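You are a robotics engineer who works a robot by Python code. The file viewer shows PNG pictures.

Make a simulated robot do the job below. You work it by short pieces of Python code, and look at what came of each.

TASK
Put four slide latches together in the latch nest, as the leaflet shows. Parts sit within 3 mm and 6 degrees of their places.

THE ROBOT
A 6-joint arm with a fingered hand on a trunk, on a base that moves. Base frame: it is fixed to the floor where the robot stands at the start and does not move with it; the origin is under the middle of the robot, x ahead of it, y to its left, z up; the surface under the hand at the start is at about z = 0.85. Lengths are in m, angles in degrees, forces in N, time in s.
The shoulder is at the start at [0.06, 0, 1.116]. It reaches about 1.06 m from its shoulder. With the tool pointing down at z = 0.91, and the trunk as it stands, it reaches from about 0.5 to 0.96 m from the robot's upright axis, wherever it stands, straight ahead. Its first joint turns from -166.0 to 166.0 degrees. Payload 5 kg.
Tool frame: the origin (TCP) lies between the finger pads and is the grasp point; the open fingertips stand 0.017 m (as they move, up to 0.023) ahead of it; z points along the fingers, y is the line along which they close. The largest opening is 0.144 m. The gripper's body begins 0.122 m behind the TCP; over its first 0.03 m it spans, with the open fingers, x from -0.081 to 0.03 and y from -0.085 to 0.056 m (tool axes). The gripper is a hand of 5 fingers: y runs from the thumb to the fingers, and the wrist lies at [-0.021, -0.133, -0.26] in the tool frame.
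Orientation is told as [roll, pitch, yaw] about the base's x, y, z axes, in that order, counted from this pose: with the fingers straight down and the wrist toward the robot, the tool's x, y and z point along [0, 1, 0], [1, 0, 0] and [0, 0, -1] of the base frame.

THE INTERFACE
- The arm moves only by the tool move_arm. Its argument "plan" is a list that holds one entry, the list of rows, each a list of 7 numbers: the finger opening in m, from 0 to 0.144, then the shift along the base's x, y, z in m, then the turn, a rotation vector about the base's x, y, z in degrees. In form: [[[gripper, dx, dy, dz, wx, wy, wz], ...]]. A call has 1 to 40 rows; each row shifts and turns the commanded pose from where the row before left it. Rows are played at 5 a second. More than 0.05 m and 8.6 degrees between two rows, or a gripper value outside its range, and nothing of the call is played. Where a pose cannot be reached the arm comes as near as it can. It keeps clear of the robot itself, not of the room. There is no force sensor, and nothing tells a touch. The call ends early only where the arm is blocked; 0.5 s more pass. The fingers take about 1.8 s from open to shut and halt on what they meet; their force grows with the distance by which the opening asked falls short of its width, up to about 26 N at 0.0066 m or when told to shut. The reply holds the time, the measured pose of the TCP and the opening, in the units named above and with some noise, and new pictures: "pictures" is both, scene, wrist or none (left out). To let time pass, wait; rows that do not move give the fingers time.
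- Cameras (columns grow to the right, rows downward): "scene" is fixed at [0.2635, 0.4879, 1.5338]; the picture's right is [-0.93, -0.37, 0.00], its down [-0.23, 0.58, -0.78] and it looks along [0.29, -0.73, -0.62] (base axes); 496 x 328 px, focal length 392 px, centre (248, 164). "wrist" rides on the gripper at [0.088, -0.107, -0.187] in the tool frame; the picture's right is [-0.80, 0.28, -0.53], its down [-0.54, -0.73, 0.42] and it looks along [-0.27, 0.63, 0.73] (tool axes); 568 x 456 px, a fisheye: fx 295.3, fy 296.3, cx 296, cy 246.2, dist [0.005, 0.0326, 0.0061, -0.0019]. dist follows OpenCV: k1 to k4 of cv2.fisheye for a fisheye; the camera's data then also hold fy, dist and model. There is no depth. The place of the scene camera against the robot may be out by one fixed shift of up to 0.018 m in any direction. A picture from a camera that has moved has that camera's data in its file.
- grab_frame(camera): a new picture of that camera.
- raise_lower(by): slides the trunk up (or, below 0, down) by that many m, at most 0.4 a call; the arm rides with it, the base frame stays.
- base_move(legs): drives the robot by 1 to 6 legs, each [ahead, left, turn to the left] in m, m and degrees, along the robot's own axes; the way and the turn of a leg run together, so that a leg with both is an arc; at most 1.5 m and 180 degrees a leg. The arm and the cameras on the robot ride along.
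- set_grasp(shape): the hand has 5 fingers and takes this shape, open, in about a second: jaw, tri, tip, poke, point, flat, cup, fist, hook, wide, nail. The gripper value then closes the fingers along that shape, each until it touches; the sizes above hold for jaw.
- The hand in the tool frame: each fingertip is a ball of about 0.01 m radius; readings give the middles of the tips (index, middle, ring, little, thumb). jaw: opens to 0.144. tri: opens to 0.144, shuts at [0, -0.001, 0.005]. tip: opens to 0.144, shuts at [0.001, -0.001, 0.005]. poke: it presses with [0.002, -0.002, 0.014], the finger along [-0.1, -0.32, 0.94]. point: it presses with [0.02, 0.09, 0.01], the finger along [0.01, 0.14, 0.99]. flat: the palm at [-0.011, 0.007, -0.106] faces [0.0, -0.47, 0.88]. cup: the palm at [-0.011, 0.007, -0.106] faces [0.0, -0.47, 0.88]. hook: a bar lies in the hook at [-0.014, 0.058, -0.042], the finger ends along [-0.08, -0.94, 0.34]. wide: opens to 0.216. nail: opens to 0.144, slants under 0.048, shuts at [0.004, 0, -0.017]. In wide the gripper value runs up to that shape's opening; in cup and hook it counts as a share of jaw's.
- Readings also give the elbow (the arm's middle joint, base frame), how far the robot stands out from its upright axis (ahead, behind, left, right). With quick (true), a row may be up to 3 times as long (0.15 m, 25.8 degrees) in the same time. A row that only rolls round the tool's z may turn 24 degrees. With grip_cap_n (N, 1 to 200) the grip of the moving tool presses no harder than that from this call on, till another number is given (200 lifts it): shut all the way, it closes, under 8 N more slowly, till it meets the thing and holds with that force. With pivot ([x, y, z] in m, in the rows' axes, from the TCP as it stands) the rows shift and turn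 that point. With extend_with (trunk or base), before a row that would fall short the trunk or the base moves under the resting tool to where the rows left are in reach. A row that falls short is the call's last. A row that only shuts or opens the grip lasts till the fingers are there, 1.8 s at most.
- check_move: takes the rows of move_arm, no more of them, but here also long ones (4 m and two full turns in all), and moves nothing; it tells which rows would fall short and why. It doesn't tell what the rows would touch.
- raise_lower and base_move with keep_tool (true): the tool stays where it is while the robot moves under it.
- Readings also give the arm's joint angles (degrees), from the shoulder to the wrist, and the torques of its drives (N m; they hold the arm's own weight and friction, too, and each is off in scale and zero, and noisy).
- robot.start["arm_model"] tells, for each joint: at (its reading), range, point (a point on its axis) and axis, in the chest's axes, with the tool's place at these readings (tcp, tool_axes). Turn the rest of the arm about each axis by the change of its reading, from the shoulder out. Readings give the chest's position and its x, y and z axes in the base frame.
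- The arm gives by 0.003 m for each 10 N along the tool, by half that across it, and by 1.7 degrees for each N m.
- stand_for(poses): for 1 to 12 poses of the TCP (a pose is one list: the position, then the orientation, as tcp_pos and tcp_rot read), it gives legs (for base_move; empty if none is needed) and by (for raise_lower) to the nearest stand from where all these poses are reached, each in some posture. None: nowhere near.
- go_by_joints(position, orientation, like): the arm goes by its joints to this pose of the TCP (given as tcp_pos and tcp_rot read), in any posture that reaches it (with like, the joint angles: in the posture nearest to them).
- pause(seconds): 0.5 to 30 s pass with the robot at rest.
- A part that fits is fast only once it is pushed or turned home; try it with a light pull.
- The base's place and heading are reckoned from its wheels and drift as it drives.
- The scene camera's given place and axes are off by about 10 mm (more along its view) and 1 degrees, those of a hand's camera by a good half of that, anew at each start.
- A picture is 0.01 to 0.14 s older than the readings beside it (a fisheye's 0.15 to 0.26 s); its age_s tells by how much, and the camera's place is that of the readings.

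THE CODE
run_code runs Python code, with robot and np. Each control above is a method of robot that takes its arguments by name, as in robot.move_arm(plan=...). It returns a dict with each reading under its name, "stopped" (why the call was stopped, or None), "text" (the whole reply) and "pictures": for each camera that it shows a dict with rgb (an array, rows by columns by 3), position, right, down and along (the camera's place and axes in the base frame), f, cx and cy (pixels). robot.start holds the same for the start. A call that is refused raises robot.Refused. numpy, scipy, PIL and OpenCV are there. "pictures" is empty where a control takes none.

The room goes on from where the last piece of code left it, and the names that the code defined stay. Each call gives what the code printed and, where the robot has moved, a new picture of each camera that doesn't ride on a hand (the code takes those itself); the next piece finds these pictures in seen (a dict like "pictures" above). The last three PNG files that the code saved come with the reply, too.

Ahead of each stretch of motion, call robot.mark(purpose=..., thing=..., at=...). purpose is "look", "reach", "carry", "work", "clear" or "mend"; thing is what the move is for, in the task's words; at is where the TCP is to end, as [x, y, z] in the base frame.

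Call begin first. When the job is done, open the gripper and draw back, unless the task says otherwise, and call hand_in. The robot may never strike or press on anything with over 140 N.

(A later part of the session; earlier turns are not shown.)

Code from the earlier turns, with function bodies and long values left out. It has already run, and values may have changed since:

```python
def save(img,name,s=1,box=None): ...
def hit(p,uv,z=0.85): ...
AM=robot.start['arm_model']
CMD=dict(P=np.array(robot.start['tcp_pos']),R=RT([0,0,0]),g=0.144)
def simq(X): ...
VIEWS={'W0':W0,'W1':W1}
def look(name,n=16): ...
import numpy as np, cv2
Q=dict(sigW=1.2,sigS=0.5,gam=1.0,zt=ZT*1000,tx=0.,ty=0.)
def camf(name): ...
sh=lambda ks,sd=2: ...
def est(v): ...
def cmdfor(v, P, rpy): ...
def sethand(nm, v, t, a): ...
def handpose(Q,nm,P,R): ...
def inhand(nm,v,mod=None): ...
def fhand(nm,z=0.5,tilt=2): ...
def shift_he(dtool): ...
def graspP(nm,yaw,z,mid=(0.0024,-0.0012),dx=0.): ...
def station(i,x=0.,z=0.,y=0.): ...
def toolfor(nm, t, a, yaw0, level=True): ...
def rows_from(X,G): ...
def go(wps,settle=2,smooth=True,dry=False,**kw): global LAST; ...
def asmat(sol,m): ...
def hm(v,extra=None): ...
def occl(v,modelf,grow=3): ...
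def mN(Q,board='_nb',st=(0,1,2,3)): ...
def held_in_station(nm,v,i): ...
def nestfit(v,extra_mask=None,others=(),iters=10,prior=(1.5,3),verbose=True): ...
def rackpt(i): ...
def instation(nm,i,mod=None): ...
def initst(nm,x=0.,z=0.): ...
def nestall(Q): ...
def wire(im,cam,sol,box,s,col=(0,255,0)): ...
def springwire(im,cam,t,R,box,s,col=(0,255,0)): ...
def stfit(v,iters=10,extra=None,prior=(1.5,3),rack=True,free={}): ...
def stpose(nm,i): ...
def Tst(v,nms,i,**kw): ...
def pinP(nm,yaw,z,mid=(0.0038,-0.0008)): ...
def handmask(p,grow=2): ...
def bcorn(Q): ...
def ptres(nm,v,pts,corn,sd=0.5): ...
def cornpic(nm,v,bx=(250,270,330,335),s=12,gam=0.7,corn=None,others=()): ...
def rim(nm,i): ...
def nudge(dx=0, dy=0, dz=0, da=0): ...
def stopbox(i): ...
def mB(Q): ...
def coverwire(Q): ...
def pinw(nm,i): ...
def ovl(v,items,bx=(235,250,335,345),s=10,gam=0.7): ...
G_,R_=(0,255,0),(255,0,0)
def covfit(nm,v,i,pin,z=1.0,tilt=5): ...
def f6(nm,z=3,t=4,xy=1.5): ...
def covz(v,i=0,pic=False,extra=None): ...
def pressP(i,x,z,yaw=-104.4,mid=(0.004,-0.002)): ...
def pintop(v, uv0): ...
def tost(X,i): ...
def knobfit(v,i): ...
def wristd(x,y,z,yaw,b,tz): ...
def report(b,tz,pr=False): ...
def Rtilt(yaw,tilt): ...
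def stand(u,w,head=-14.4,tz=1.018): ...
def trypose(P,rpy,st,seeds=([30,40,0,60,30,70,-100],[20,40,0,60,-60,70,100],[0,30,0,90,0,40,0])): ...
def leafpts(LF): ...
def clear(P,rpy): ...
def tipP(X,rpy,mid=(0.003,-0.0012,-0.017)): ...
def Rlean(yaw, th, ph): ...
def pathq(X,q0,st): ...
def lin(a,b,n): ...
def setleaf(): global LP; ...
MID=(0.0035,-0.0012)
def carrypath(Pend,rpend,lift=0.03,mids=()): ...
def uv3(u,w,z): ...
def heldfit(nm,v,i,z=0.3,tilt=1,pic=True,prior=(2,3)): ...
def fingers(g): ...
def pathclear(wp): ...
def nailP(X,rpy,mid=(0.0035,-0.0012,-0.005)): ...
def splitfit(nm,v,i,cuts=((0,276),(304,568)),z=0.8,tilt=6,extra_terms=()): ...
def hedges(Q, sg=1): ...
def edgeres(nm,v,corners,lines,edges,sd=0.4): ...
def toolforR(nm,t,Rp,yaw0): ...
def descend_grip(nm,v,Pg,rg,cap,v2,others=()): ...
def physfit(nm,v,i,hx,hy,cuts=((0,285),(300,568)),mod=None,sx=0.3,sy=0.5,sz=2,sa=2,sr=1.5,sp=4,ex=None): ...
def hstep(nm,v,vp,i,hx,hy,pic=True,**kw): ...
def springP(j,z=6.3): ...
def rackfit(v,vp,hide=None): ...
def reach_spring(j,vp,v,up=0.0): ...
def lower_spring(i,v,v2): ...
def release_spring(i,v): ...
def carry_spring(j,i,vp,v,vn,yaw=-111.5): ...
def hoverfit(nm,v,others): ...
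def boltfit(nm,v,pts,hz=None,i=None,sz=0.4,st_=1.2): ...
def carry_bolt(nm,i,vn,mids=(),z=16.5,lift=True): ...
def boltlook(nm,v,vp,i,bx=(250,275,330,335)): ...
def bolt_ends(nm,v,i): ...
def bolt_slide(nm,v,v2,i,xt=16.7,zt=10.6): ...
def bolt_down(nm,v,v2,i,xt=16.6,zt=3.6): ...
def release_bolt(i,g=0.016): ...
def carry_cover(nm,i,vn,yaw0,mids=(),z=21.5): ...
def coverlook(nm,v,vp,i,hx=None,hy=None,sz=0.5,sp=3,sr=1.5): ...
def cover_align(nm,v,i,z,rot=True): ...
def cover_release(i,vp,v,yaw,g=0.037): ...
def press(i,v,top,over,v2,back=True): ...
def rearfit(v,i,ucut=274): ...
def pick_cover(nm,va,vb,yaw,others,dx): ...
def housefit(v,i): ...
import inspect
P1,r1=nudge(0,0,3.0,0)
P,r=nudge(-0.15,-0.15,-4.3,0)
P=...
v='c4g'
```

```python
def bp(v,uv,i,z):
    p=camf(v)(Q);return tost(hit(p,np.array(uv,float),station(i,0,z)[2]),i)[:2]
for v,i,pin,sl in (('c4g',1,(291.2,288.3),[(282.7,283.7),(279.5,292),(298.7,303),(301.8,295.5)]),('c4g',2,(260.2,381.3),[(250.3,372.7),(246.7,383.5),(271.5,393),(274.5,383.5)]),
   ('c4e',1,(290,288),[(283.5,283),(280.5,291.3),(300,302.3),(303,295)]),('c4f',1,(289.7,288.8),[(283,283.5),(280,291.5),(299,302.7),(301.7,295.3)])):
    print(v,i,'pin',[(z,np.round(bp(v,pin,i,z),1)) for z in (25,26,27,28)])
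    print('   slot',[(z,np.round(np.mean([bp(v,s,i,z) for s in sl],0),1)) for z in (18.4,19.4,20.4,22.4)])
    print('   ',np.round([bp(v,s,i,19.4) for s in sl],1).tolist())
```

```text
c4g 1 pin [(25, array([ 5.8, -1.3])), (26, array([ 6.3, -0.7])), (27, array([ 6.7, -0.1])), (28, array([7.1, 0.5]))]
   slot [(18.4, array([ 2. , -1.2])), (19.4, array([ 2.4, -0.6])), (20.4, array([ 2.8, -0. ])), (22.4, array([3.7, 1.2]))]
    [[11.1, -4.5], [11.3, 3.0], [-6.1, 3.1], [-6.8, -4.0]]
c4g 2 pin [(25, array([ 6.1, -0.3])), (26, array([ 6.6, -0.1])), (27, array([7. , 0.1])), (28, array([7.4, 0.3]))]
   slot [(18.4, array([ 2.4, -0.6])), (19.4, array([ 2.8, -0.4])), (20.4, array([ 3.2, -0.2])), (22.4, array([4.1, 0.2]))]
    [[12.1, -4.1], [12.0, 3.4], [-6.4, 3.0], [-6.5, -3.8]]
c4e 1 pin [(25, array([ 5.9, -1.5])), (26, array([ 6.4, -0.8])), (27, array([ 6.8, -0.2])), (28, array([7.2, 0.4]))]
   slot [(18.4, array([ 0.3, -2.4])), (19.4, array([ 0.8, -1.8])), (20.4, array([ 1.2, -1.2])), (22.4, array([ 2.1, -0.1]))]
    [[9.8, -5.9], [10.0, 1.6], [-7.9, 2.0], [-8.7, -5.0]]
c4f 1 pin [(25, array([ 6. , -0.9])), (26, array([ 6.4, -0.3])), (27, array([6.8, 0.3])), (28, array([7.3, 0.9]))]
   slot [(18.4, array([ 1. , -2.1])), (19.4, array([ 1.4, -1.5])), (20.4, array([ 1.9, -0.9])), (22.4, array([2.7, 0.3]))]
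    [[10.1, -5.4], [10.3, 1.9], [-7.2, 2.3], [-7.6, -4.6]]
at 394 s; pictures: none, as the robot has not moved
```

```python
cover_release(1,'c4g','c4h',75.0,g=0.034)
```

```text
t 396.1 tcp [0.543, -0.1235, 0.8653] [-0.2, 0.4, 74.0] open 0.032 tips [0.0025, 0.0239, -0.0169] [0.003, -0.0291, -0.0187] tq [-2.51, -14.4, -0.62, -14.96, 2.0, 1.35, -0.48]
t 397.8 cmd [ 0.5486 -0.1236  0.8763] tcp [0.5482, -0.1235, 0.8755] [0.0, 0.2, 75.2] open 0.0352 tips [0.003, 0.0267, -0.0157] [0.0027, -0.029, -0.0183] tq [-1.36, -16.56, -0.4, -17.11, 1.9, 1.51, -0.49] None
t 400.7 tcp [0.5482, -0.1235, 0.8757] [0.0, 0.2, 75.2] open 0.0001 tips [0.0053, 0.0097, -0.0149] [0.0034, -0.0077, -0.0176] tq [-1.04, -17.36, -1.14, -16.1, 1.7, 1.44, -0.42]
c4h tool by camera [ 0.5465 -0.1228  0.8773] [ 0.2   0.19 75.06]
c4h.0=2.43(0.06) c4h.1=2.69(0.06) c4h.2=0.11(0.05) c4h.3=-1.79(0.27) c4h.4=-0.79(0.26) c4h.5=-2.47(0.19)
it 10 rms [('c4h:N', 5.4), ('c4h:R', 4.4)]
est [ 0.5495 -0.1245  0.8776] [2.800e-01 5.000e-02 7.499e+01]
Cs2x=-0.75(0.12) Cs2y=-0.22(0.09) Cs2z=7.56(0.32) Cs2a=0.40(0.22) Cs2r=-0.19(0.25) Cs2p=0.48(0.56)
it 8 rms [('c4h:st', 4.8)]
tool [-10.6  -2.8  16.5] cmd [-9.5 -3.4 15.3]
at 401 s; pictures: scene, a.png
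```

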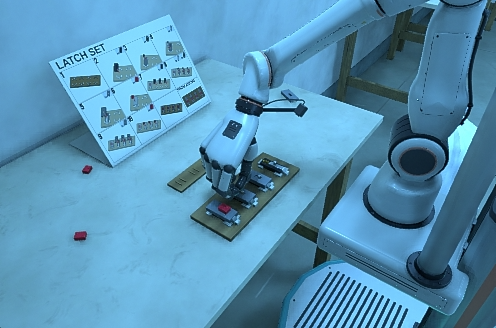

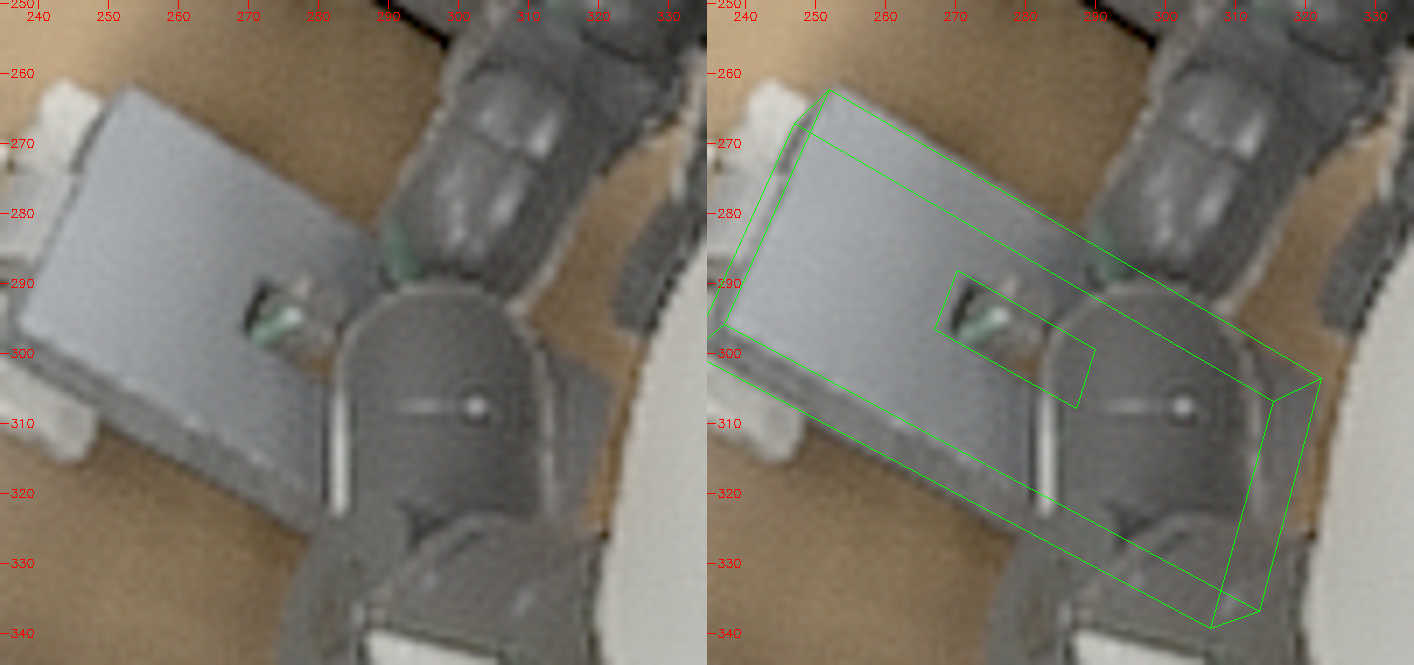

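```python
P0,r0=press(1,'c4h',18.4,18.5,'c4i')
t=covz('c4i',1)
save(ovl('c4i',[],(190,180,370,420),4,0.6),'a.png')
```

```text
t 403.2 cmd [ 0.5486 -0.1236  0.8553] tcp [0.5477, -0.1202, 0.8709] [0.5, -0.8, 74.9] open 0.0036 tips [0.0062, 0.0073, -0.0188] [0.0025, -0.0079, -0.0212] tq [-0.71, -4.47, -0.49, -4.91, -2.58, -3.16, -1.32] None
dtq [ 0.3 12.9  0.6 11.2 -4.3 -4.6 -0.9]
c4i tool by camera [ 0.5488 -0.1208  0.8707] [ 0.56 -0.81 74.94]
c4i.0=1.55(0.06) c4i.1=2.16(0.06) c4i.2=-0.85(0.05) c4i.3=-3.65(0.27) c4i.4=-3.52(0.25) c4i.5=-1.72(0.20)
it 10 rms [('c4i:N', 5.6), ('c4i:R', 4.2)]
est [ 0.5509 -0.1221  0.8718] [ 0.53 -1.12 74.89]
tool [-11.4  -5.4  10.8] held back by 15.3 mm
Cs2x=-0.54(0.10) Cs2y=-0.25(0.09) Cs2z=8.86(0.28) Cs2a=-0.05(0.20) Cs2r=0.17(0.24) Cs2p=0.35(0.50)
it 12 rms [('c4i:st', 4.6)]
at 403 s; pictures: scene, a.png
```

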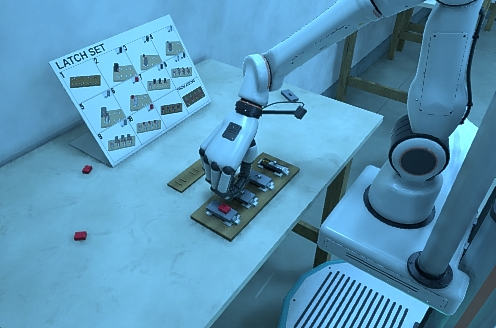

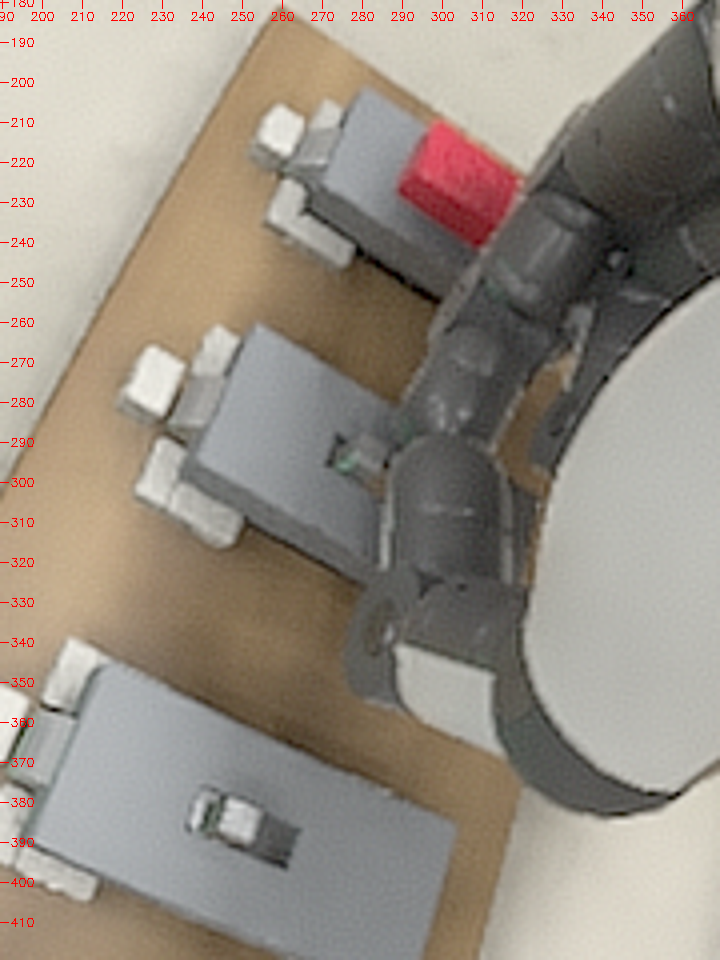

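```python
print(Q['C3x'],Q['C3y'],Q['C3a'],[ (k,round(Q[k+'x'],1),round(Q[k+'y'],1),round(Q[k+'a'],1)) for k in('K1','K3','K4')])
yaw=Q['C3a']-90
Pg=graspP('C3',yaw,0.8455,MID,dx=-5)
Ph,rh=cmdfor('c4a',Pg+[0,0,0.024],[0,0,yaw]);print(Ph,rh)
wp=[(P0+[0,0,0.004],r0,None,0.012),(P0+[0,0,0.035],r0,None,0.02),(np.array([0.55,-0.30,0.935]),np.array([0,0,66.]),0.044,0.04),(Ph+[0,0.02,0.04],rh,0.044,0.04),(Ph,rh,0.044,0.015)]
go(wp,dry=True)
print([ (a,b) for a,b in zip(AM['at'],AM['range'])])
```

```text
574.3502596529778 -653.7642299846304 136.74715827296546 [('K1', np.float64(687.7), np.float64(-545.7), np.float64(6.4)), ('K3', np.float64(823.2), np.float64(110.6), np.float64(27.6)), ('K4', np.float64(958.9), np.float64(-79.3), np.float64(-77.2))]
[ 0.58090655 -0.66005795  0.8688077 ] [-1.00645580e-02  4.34007434e-02  4.70964098e+01]
rows 26 err 0.0 max step [6. 4. 0. 6. 2. 3. 3.] min [ -16.   -7.    0.   86.   10.   55. -144.] max [  42.   33.    0.  134.   36.   91. -119.] end [  42.   33.    0.   86.   11.   89. -144.]
[(70.93, [-164.0, 164.0]), (18.76, [-84.0, 118.0]), (0.0, [0.0, 0.0]), (80.74, [2.0, 147.0]), (12.66, [-164.0, 164.0]), (84.21, [-164.0, 164.0]), (-104.71, [-172.0, 172.0])]
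at 403 s; pictures: none, as the robot has not moved
```

```python
robot.mark(purpose='reach',thing='cover for latch 4',at=[float(x) for x in Pg])
go(wp,settle=2)
im=hoverfit('C3','c3a',('K1',));save(np.hstack([im]),'a.png');save(VIEWS['c3a']['avg'].astype(np.uint8),'b.png')
print(Q['C3x'],Q['C3y'],Q['C3a'])
```

```text
t 409.3 cmd [ 0.5809 -0.6601  0.8688] tcp [0.5801, -0.6596, 0.8666] [0.0, -0.3, 46.8] open 0.0419 tips [0.0014, 0.0316, -0.0154] [0.0017, -0.0344, -0.0175] tq [-1.02, -31.98, -0.9, -16.91, 2.41, 2.07, -0.36] None
c3a tool by camera [ 0.5808 -0.6592  0.8677] [ 0.1  -0.25 46.84]
c3a.0=-0.25(0.25) c3a.1=0.35(0.23) c3a.2=0.46(0.23) c3a.3=-2.93(0.83) c3a.4=-2.91(0.95) c3a.5=-1.70(0.96)
it 12 rms [('c3a:C3', 3.5), ('c3a:K1', 4.6)]
[ 0.5815 -0.6589  0.8676] [ 0.09 -0.5  46.78]
C3x=574.32(0.06) C3y=-653.79(0.06) C3a=136.58(0.14)
it 2 rms [('c3a:C3', 3.5)]
574.3191522382599 -653.789034201299 136.5791068002838
at 409 s; pictures: scene, a.png, b.png
```

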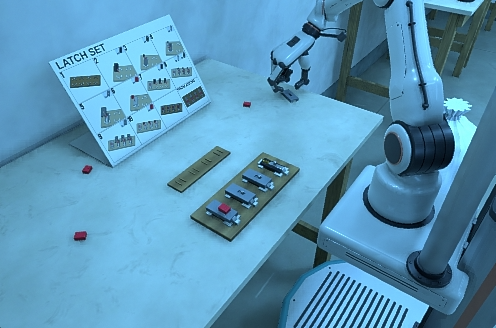

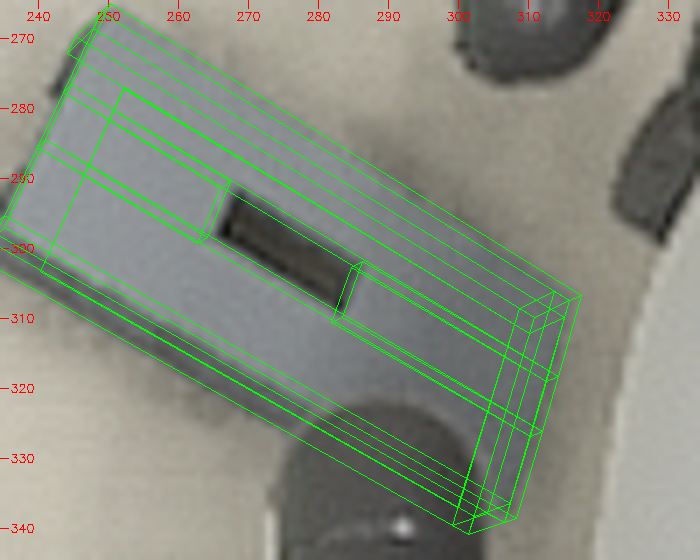

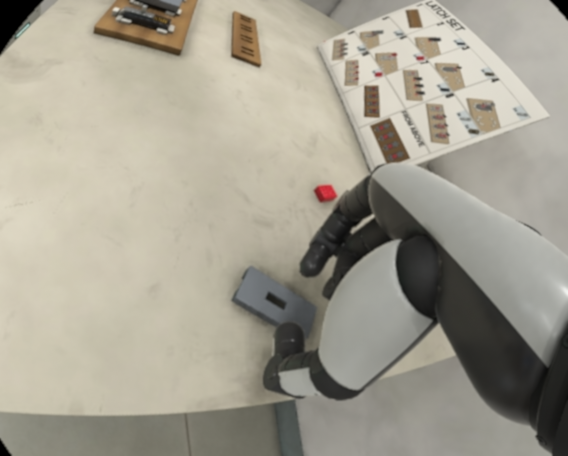

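```python
pick_cover('C3','c3a','c3b',Q['C3a']-90,('K1',),dx=-4)
```

```text
t 410.7 cmd [ 0.58   -0.6592  0.8467] tcp [0.5796, -0.6591, 0.8461] [0.0, -0.3, 46.8] open 0.0419 tips [0.0014, 0.0316, -0.0154] [0.0017, -0.0344, -0.0175] tq [-1.66, -32.52, -0.38, -16.79, 2.29, 2.12, -0.53] None
t 412.2 tcp [0.5798, -0.659, 0.8462] [0.0, -0.3, 46.8] open 0.0263 tips [0.0042, 0.0224, -0.0159] [0.003, -0.0265, -0.018] tq [-1.26, -31.65, -0.81, -16.79, 2.15, 2.17, -0.54]
c3b tool by camera [ 0.5799 -0.6595  0.8454] [ 0.16 -0.21 46.8 ]
c3b.0=0.57(0.64) c3b.1=-1.83(0.67) c3b.2=-0.68(0.84) c3b.3=-1.84(1.89) c3b.4=-2.00(1.97) c3b.5=0.40(2.02)
it 10 rms [('c3b:K1', 3.9)]
est [ 0.5805 -0.658   0.8474] [ 0.1  -0.35 46.82] wanted [ 0.5806 -0.6581  0.8455]
[-1.17, 7.41, 2.6, 0.35, 0.1, 89.76]
C3hx=-1.08(0.20) C3hy=6.81(0.14) C3hz=3.08(0.24) C3ha=90.42(0.24) C3hr=-1.80(0.45) C3hp=2.27(0.48)
it 9 rms [('c3b:C3', 3.8)]
at 412 s; pictures: scene, b.png
```

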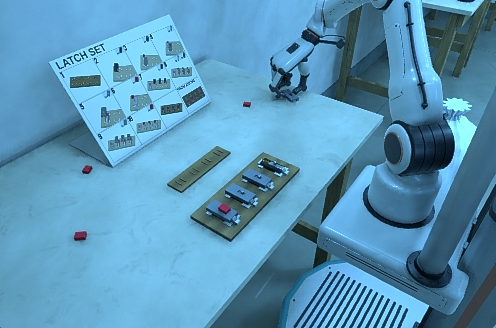

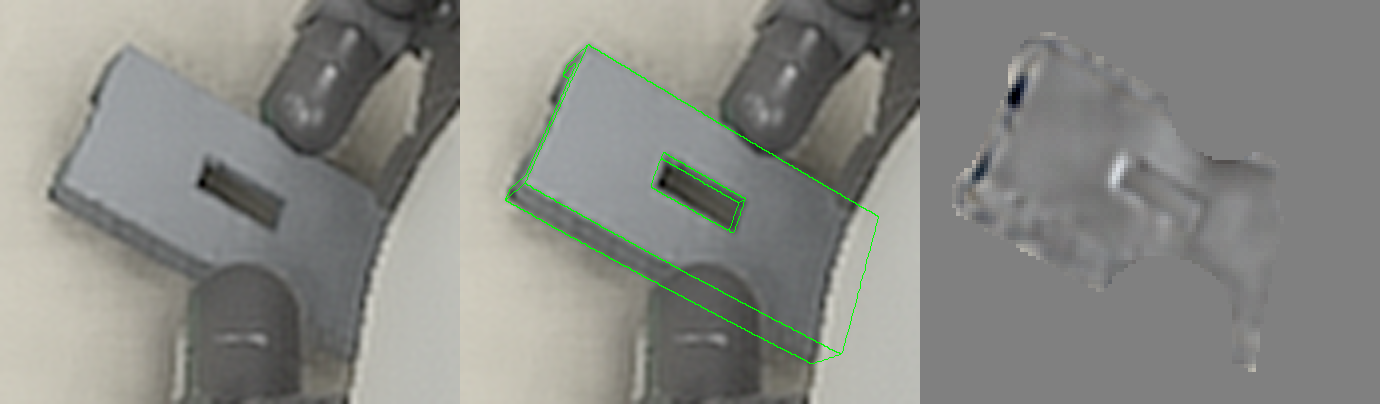

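```python
Q['C3hr']=0.;Q['C3hp']=0.;Q['C3hz']=3.3;Q['C3hy']=7.0
carry_cover('C3',3,'h4k',75.6,mids=[],z=21.5)
d=coverlook('C3','c3c','h4k',3,-1.1,7.0,sz=0.8)
print([round(Q['C3h'+k],2) for k in 'xyzrpa'])
```

```text
rows 22 err 0.0 max step [4. 4. 0. 5. 1. 1. 2.] min [   6.   -7.    0.   87.   11.   73. -148.] max [  42.   34.    0.  136.   22.   89. -141.] end [   6.   -5.    0.  136.   22.   73. -141.]
t 417.6 cmd [ 0.5107 -0.2601  0.8774] tcp [0.5106, -0.2599, 0.8767] [-0.1, -0.2, 75.3] open 0.0249 tips [0.0042, 0.0224, -0.0159] [0.003, -0.0265, -0.018] tq [-1.08, -14.66, -0.51, -16.58, 2.09, 2.2, -0.45] None
c3c tool by camera [ 0.5104 -0.2605  0.8775] [ 4.000e-02 -1.000e-01  7.534e+01]
c3c.0=1.83(0.15) c3c.1=0.57(0.12) c3c.2=-0.41(0.10) c3c.3=-2.68(0.40) c3c.4=-1.22(0.53) c3c.5=-2.55(0.35)
it 10 rms [('c3c:N', 6.2), ('c3c:R', 11.2)]
est [ 0.5119 -0.2605  0.8788] [ 0.12 -0.3  75.28]
part in station 4 xyz [-0.97 -0.69 21.1 ] rpy [-0.3  -0.12  0.09]
C3hx=-1.58(0.26) C3hy=8.06(0.25) C3hz=3.41(0.38) C3ha=91.73(0.44) C3hr=-1.10(0.56) C3hp=0.17(0.70)
it 20 rms [('c3c:C3', 6.8), ('c3c:C3', 3.8)]
part in station 4 xyz [ 0.1  -0.19 21.21] rpy [-1.4   0.05  1.4 ]
housing [np.float64(-0.43), 0.3, np.float64(0.3)]
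[np.float64(-1.58), np.float64(8.06), np.float64(3.41), np.float64(-1.1), np.float64(0.17), np.float64(91.73)]
at 418 s; pictures: scene, a.png
```

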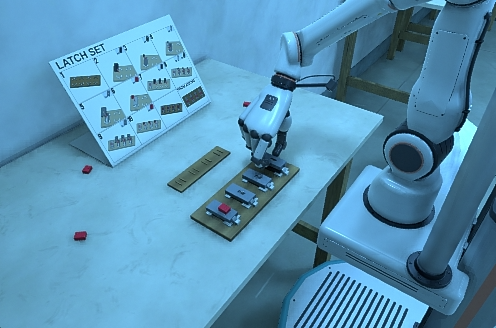

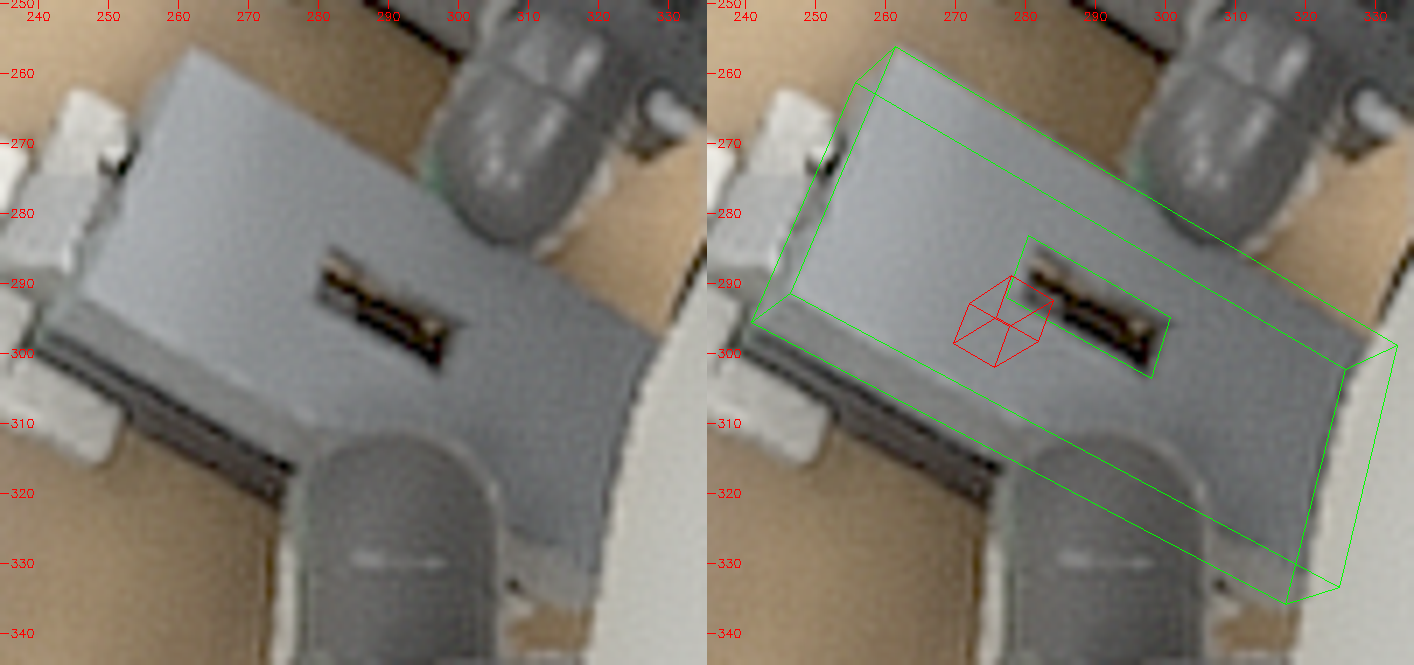

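```python
v='c3c'
save(ovl(v,[(instation('Hs4',3,rim),G_)],(225,250,336,345),9,0.55),'b.png')
robot.mark(purpose='carry',thing='cover for latch 4',at=[0.5105,-0.2611,0.8645])
P,r=nudge(0.0,1.0,-6.0,-0.9);P1=P.copy();P1[2]=CMD['P'][2]-0.0015
go([(P1,r,None,0.002),(P,r,None,0.0025)],settle=2)
d=coverlook('C3','c3d','c3c',3,-1.1,7.5,sz=0.8)
print([round(Q['C3h'+k],2) for k in 'xyzrpa'])
v='c3d';print('est',np.round(tost(est(v)[0],3),2),'cmd',np.round(tost(VIEWS[v]['cmd'][0],3),2),'tcp',np.round(tost(np.array(VIEWS[v]['read']['tcp_pos']),3),2))
```

```text
Traceback (most recent call last):
  File "code207", line 2, in <module>
    save(ovl(v,[(instation('Hs4',3,rim),G_)],(225,250,336,345),9,0.55),'b.png')
         ~~~^^^^^^^^^^^^^^^^^^^^^^^^^^^^^^^^^^^^^^^^^^^^^^^^^^^^^^^^^^
  File "code65", line 12, in ovl
    for f,col in items: im=wire(im,camf(v)(Q),f(Q),bx,s,col)
                                              ~^^^
  File "code40", line 6, in f
    return place((mod or MOD[nm[0]])(Q),t*1e-3,Rz(Q['Na']+Q[nm+'a'])@Rot.from_euler('xy',[Q[nm+'r'],Q[nm+'p']],degrees=True).as_matrix())
                 ~~~~~~~~~~~~~~~~~~~^^^
TypeError: rim() missing 1 required positional argument: 'i'
at 418 s; pictures: none, as the robot has not moved
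```

```python
robot.mark(purpose='carry',thing='cover for latch 4',at=[0.5105,-0.2611,0.8645])
P,r=nudge(0.0,1.0,-6.0,-0.9);P1=P.copy();P1[2]=CMD['P'][2]-0.0015
go([(P1,r,None,0.002),(P,r,None,0.0025)],settle=2)
d=coverlook('C3','c3d','c3c',3,-1.1,7.5,sz=0.8)
print([round(Q['C3h'+k],2) for k in 'xyzrpa'])
v='c3d';print('est',np.round(tost(est(v)[0],3),2),'cmd',np.round(tost(VIEWS[v]['cmd'][0],3),2),'tcp',np.round(tost(np.array(VIEWS[v]['read']['tcp_pos']),3),2))
save(ovl(v,[(instation('Hs4',3),G_)],(225,250,336,345),9,0.55),'b.png')
```

```text
t 419.1 cmd [ 0.5105 -0.2611  0.8714] tcp [0.509, -0.2606, 0.8708] [-0.2, 0.1, 74.5] open 0.0249 tips [0.0042, 0.0224, -0.0159] [0.003, -0.0265, -0.018] tq [-0.89, -15.64, -0.37, -16.0, 2.02, 2.09, -0.48] None
c3d tool by camera [ 0.5098 -0.261   0.8717] [-0.1   0.21 74.59]
c3d.0=1.95(0.14) c3d.1=2.18(0.11) c3d.2=-0.92(0.10) c3d.3=-1.83(0.38) c3d.4=-1.39(0.50) c3d.5=-3.57(0.34)
it 8 rms [('c3d:N', 5.9), ('c3d:R', 11.8)]
est [ 0.5118 -0.2628  0.8727] [0.000e+00 2.000e-02 7.446e+01]
part in station 4 xyz [-0.33  1.91 15.05] rpy [-1.08  0.17  0.57]
C3hx=-1.59(0.27) C3hy=7.90(0.23) C3hz=2.95(0.41) C3ha=90.78(0.41) C3hr=-1.82(0.65) C3hp=0.22(0.68)
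it 20 rms [('c3d:C3', 6.7), ('c3d:C3', 3.4)]
part in station 4 xyz [-0.5   1.93 14.59] rpy [-1.8   0.22 -0.37]
housing [np.float64(-0.43), 0.3, np.float64(0.3)]
[np.float64(-1.59), np.float64(7.9), np.float64(2.95), np.float64(-1.82), np.float64(0.22), np.float64(90.78)]
est [-8.42  0.49 11.64] cmd [-6.7  -0.83 10.41] tcp [-5.17 -0.91  9.78]
at 419 s; pictures: scene, a.png, b.png
```

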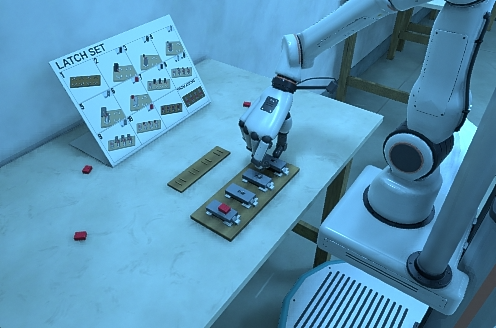

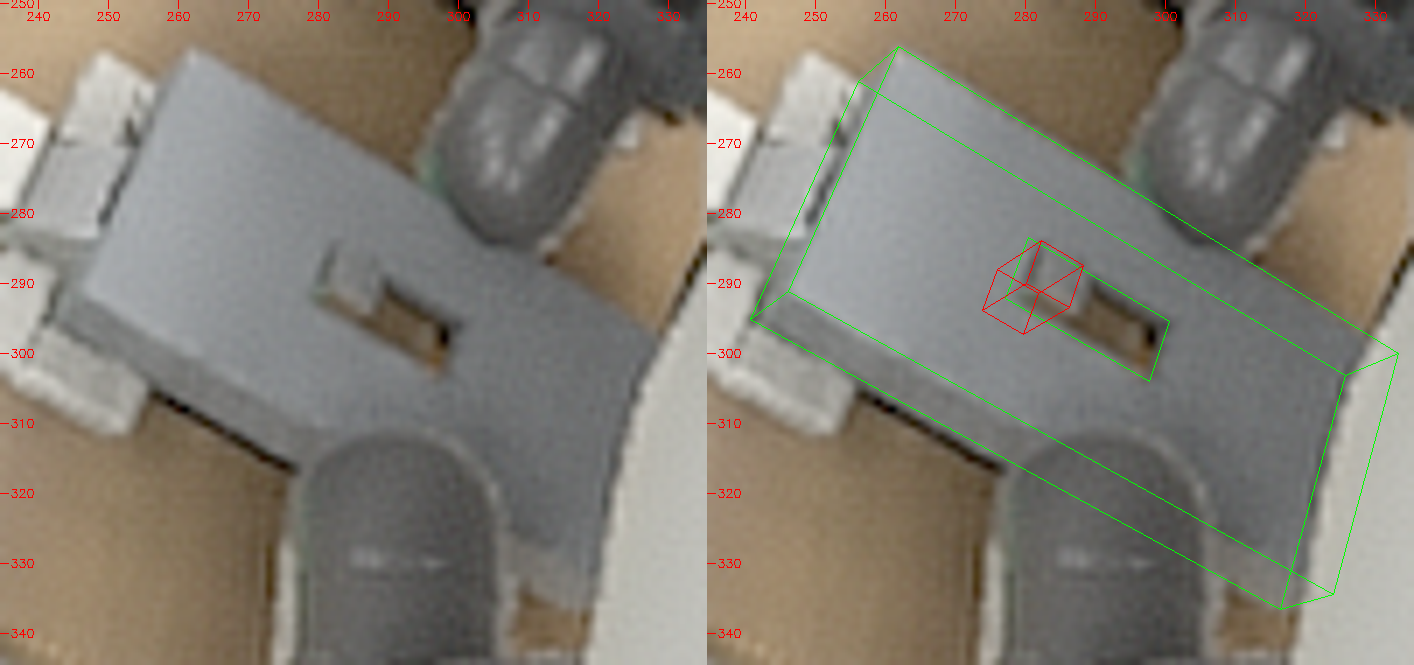

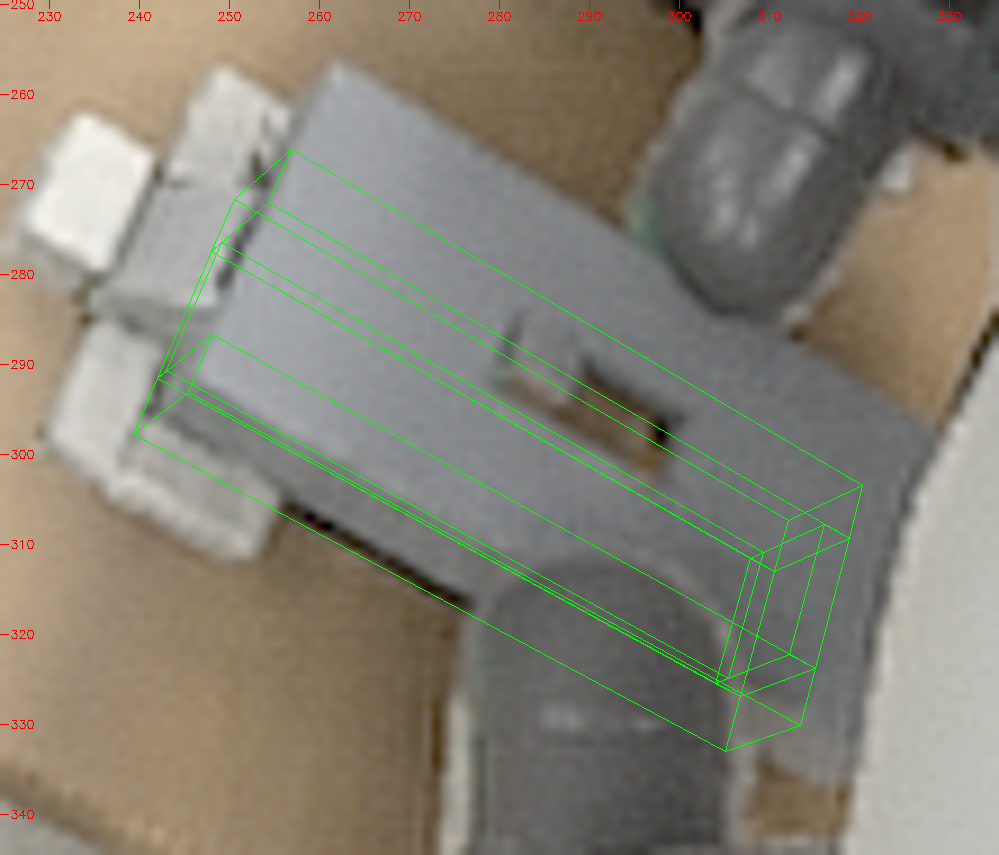

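```python
look('c3d2',24);camf('c3d2')
for j in range(6):Q['c3d2.%d'%j]=Q['c3d.%d'%j]
save(np.hstack([ovl('c3d',[],(274,276,308,310),20,0.8),ovl('c3d2',[],(274,276,308,310),20,0.8)]),'a.png')
save(np.hstack([ovl('c4e',[],(232,250,292,322),8,0.6),ovl('c4f',[],(232,250,292,322),8,0.6),ovl('c3d',[],(232,250,292,322),8,0.6)]),'b.png')
```

```text
c3d2 tool by camera [ 0.5098 -0.261   0.8717] [-0.1   0.21 74.59]
at 419 s; pictures: a.png, b.png
```

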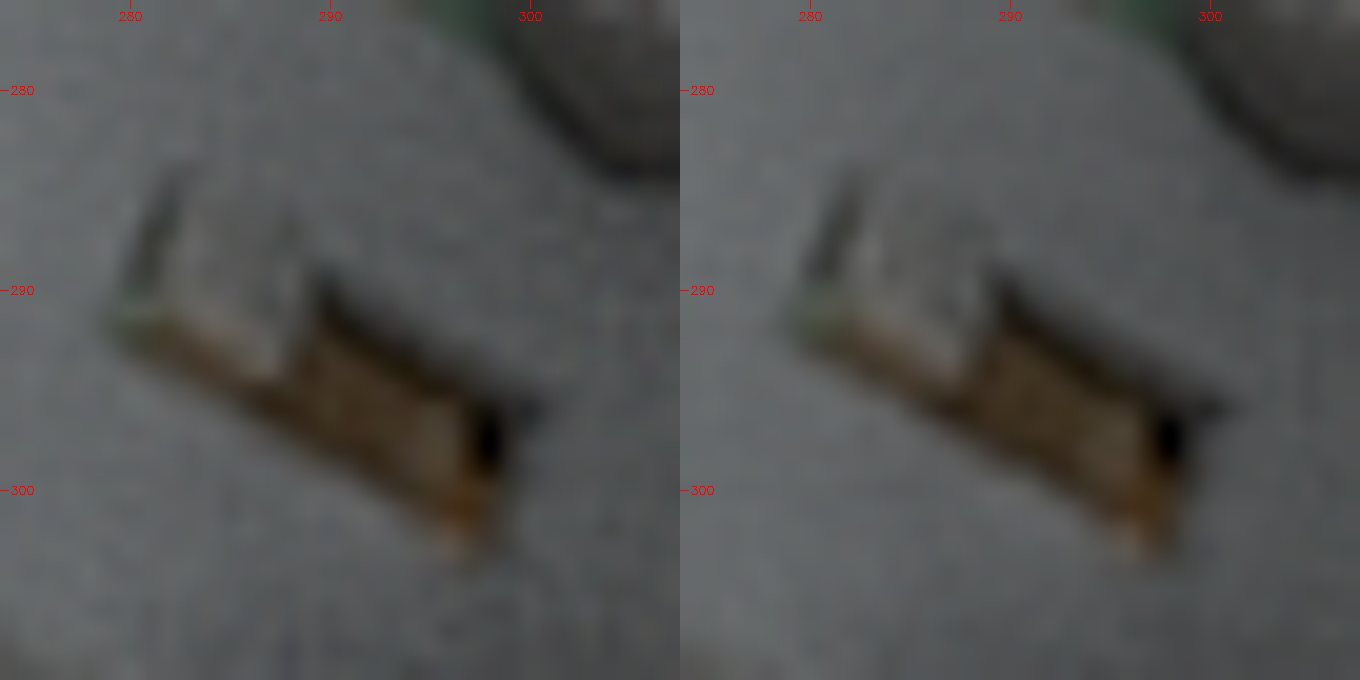

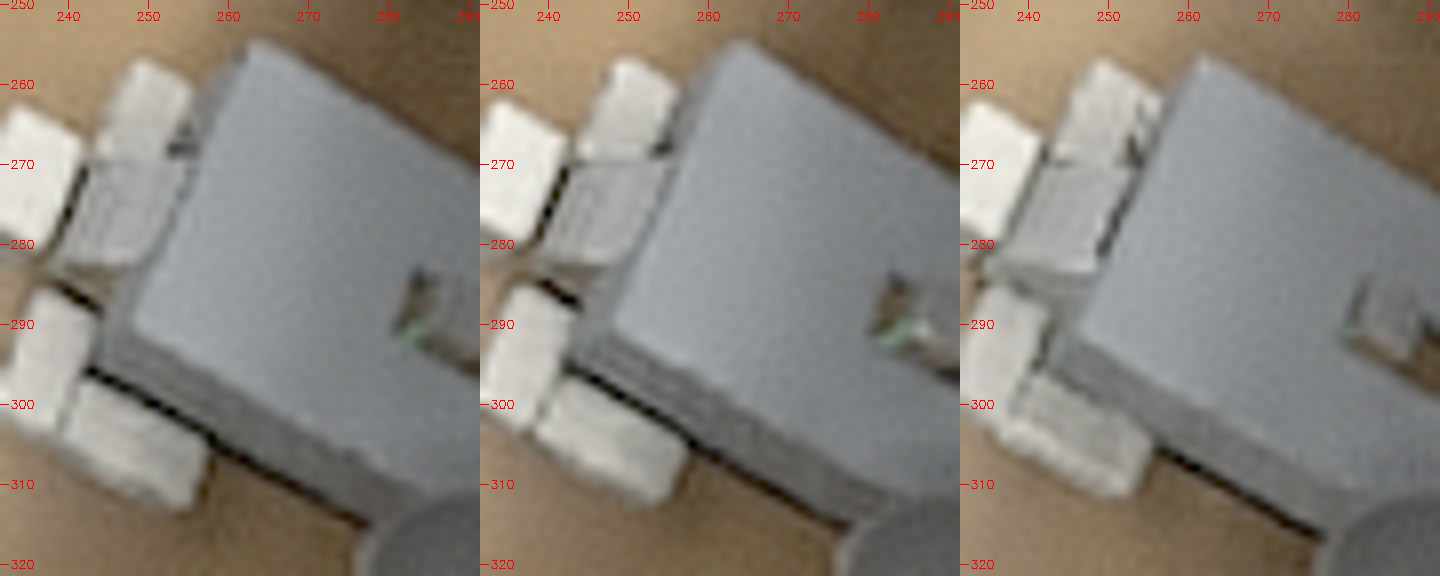

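```python
for v,i,pin,sl in (('c3d',3,(285.3,288.8),[(282.2,284),(279,292.3),(297.7,303.3),(300.5,295.5)]),):
    print(v,i,'pin',[(z,np.round(bp(v,pin,i,z),1)) for z in (25,26,27,28)])
    print('   slot',[(z,np.round(np.mean([bp(v,s,i,z) for s in sl],0),1)) for z in (22.4,23.4,24.4,25.4)])
    print('   ',np.round([bp(v,s,i,24.4) for s in sl],1).tolist())
for v,i in(('c4e',1),('c4f',1),('c4g',1),('c3c',3),('c3d',3)):print(v,np.round(tost(est(v)[0],i),2))
```

```text
c3d 3 pin [(25, array([7.8, 0.2])), (26, array([8.2, 0.9])), (27, array([8.6, 1.5])), (28, array([9. , 2.1]))]
   slot [(22.4, array([1.8, 0.4])), (23.4, array([2.2, 1. ])), (24.4, array([2.6, 1.6])), (25.4, array([3.1, 2.2]))]
    [[11.1, -2.4], [11.3, 5.2], [-5.8, 5.4], [-6.1, -1.8]]
c4e [-8.58 -0.61  7.49]
c4f [-8.67 -1.18  7.22]
c4g [-8.47 -1.54  5.74]
c3c [-7.97 -1.74 17.79]
c3d [-8.42  0.49 11.64]
at 419 s; pictures: none, as the robot has not moved
```

```python
P,r=nudge(0.0,-1.2,-0.8,0.2)
go([(P,r,None,0.002)],settle=2)
d=coverlook('C3','c3e','c3d',3,-1.1,7.5,sz=0.8)
print([round(Q['C3h'+k],2) for k in 'xyzrpa'])
v='c3e';print('est',np.round(tost(est(v)[0],3),2),'cmd',np.round(tost(VIEWS[v]['cmd'][0],3),2),'tcp',np.round(tost(np.array(VIEWS[v]['read']['tcp_pos']),3),2))
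save(np.hstack([ovl('c3d',[],(274,276,308,310),20,0.8),ovl('c3e',[],(274,276,308,310),20,0.8)]),'b.png')
```

```text
t 420.2 cmd [ 0.5108 -0.2599  0.8706] tcp [0.5097, -0.2587, 0.8697] [-0.2, 0.1, 74.5] open 0.0249 tips [0.0042, 0.0224, -0.0159] [0.003, -0.0265, -0.018] tq [-0.3, -15.49, -0.42, -16.08, 2.03, 2.07, -0.48] None
c3e tool by camera [ 0.5105 -0.2601  0.8697] [-3.000e-02  6.000e-02  7.458e+01]
c3e.0=1.59(0.13) c3e.1=0.33(0.12) c3e.2=-0.63(0.10) c3e.3=-0.83(0.42) c3e.4=-1.56(0.47) c3e.5=-2.17(0.35)
it 10 rms [('c3e:N', 6.2), ('c3e:R', 11.9)]
est [ 0.5119 -0.2604  0.8711] [-0.000e+00 -6.000e-02  7.448e+01]
part in station 4 xyz [ 0.04 -0.4  13.02] rpy [-1.88  0.22 -0.35]
C3hx=-1.50(0.24) C3hy=7.96(0.21) C3hz=2.74(0.34) C3ha=90.95(0.39) C3hr=-1.90(0.58) C3hp=-0.43(0.64)
it 5 rms [('c3e:C3', 6.5), ('c3e:C3', 3.6)]
part in station 4 xyz [ 0.11 -0.49 12.8 ] rpy [-1.96 -0.43 -0.19]
housing [np.float64(-0.43), 0.3, np.float64(0.3)]
[np.float64(-1.5), np.float64(7.96), np.float64(2.74), np.float64(-1.9), np.float64(-0.43), np.float64(90.95)]
est [-7.89 -1.84 10.07] cmd [-6.7  -2.03  9.61] tcp [-5.38 -2.92  8.68]
at 420 s; pictures: scene, a.png, b.png
```

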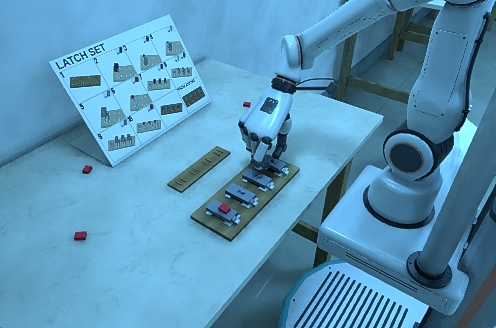

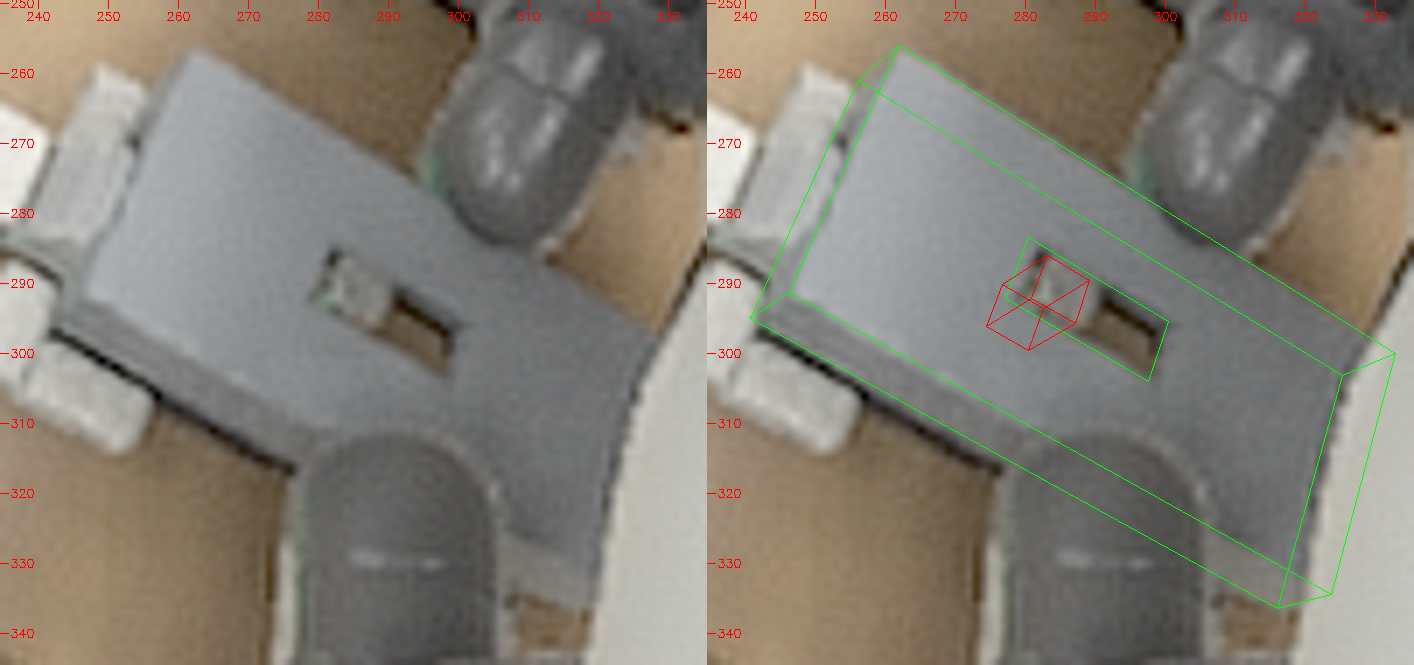

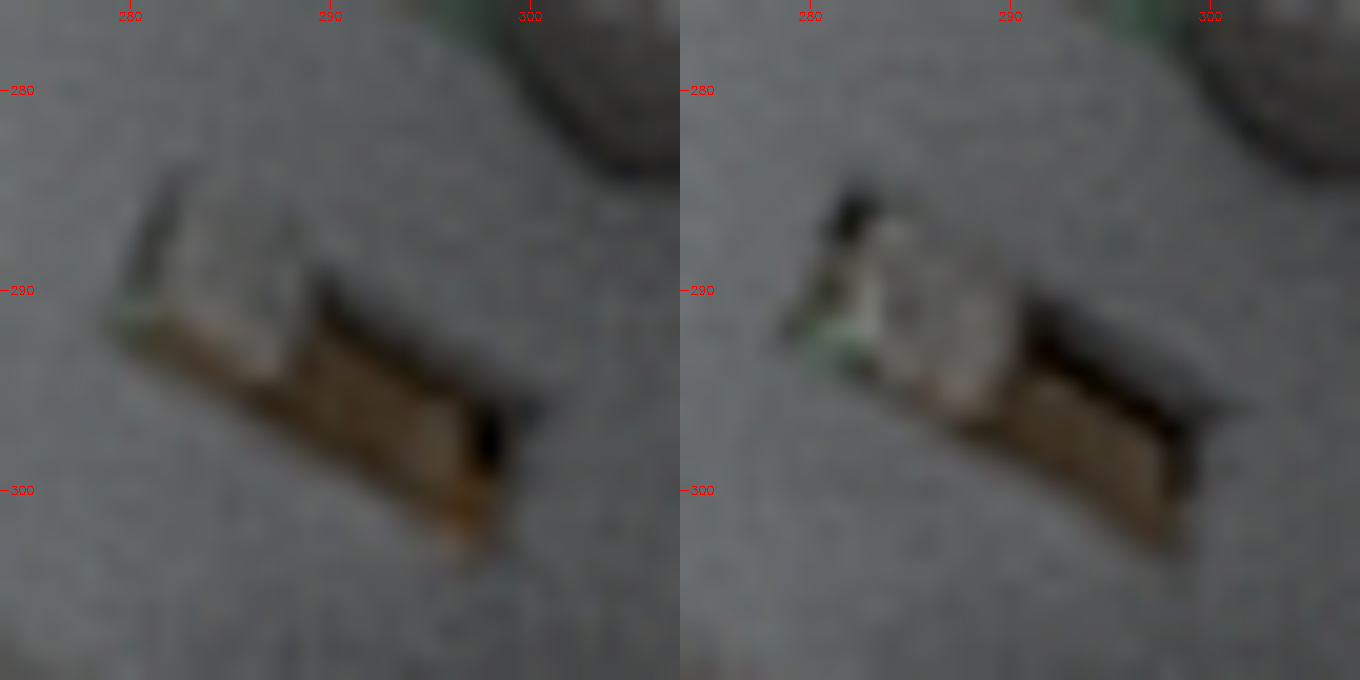

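```python
P1,r=nudge(-0.2,0.45,-0.8,0.15);P2,r=nudge(-0.3,0.5,-4.3,0.15)
go([(P1,r,None,0.0006),(P2,r,None,0.002)],settle=2)
d=coverlook('C3','c3f','c3e',3,-1.1,7.5,sz=0.8)
print([round(Q['C3h'+k],2) for k in 'xyzrpa'])
v='c3f';print('est',np.round(tost(est(v)[0],3),2),'cmd',np.round(tost(VIEWS[v]['cmd'][0],3),2),'tcp',np.round(tost(np.array(VIEWS[v]['read']['tcp_pos']),3),2))
save(np.hstack([ovl('c4g',[],(274,276,308,310),20,0.8),ovl('c3f',[],(274,276,308,310),20,0.8)]),'b.png')
```

```text
t 421.9 cmd [ 0.5109 -0.2605  0.8663] tcp [0.5088, -0.2601, 0.8663] [-0.2, 0.1, 74.5] open 0.0249 tips [0.0025, 0.0214, -0.0159] [0.003, -0.0265, -0.018] tq [-1.13, -15.77, -0.49, -15.91, 1.51, 1.47, -0.53] None
c3f tool by camera [ 0.5103 -0.2614  0.8664] [-0.08  0.22 74.4 ]
c3f.0=2.06(0.12) c3f.1=1.07(0.11) c3f.2=-0.70(0.09) c3f.3=-4.39(0.40) c3f.4=-0.64(0.45) c3f.5=-1.75(0.35)
it 9 rms [('c3f:N', 5.9), ('c3f:R', 11.5)]
est [ 0.5119 -0.2616  0.8679] [ 3.000e-02 -3.000e-02  7.444e+01]
part in station 4 xyz [-0.23  0.64  9.59] rpy [-1.93 -0.45 -0.22]
C3hx=-1.18(0.26) C3hy=7.40(0.14) C3hz=2.58(0.37) C3ha=91.25(0.30) C3hr=-1.10(0.59) C3hp=0.95(0.58)
it 9 rms [('c3f:C3', 6.0), ('c3f:C3', 3.6)]
part in station 4 xyz [-0.8   0.33  9.44] rpy [-1.13  0.93  0.08]
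housing [np.float64(-0.43), 0.3, np.float64(0.3)]
[np.float64(-1.18), np.float64(7.4), np.float64(2.58), np.float64(-1.1), np.float64(0.95), np.float64(91.25)]
est [-8.22 -0.7   6.86] cmd [-7.   -1.53  5.31] tcp [-4.86 -1.34  5.28]
at 422 s; pictures: scene, a.png, b.png
```

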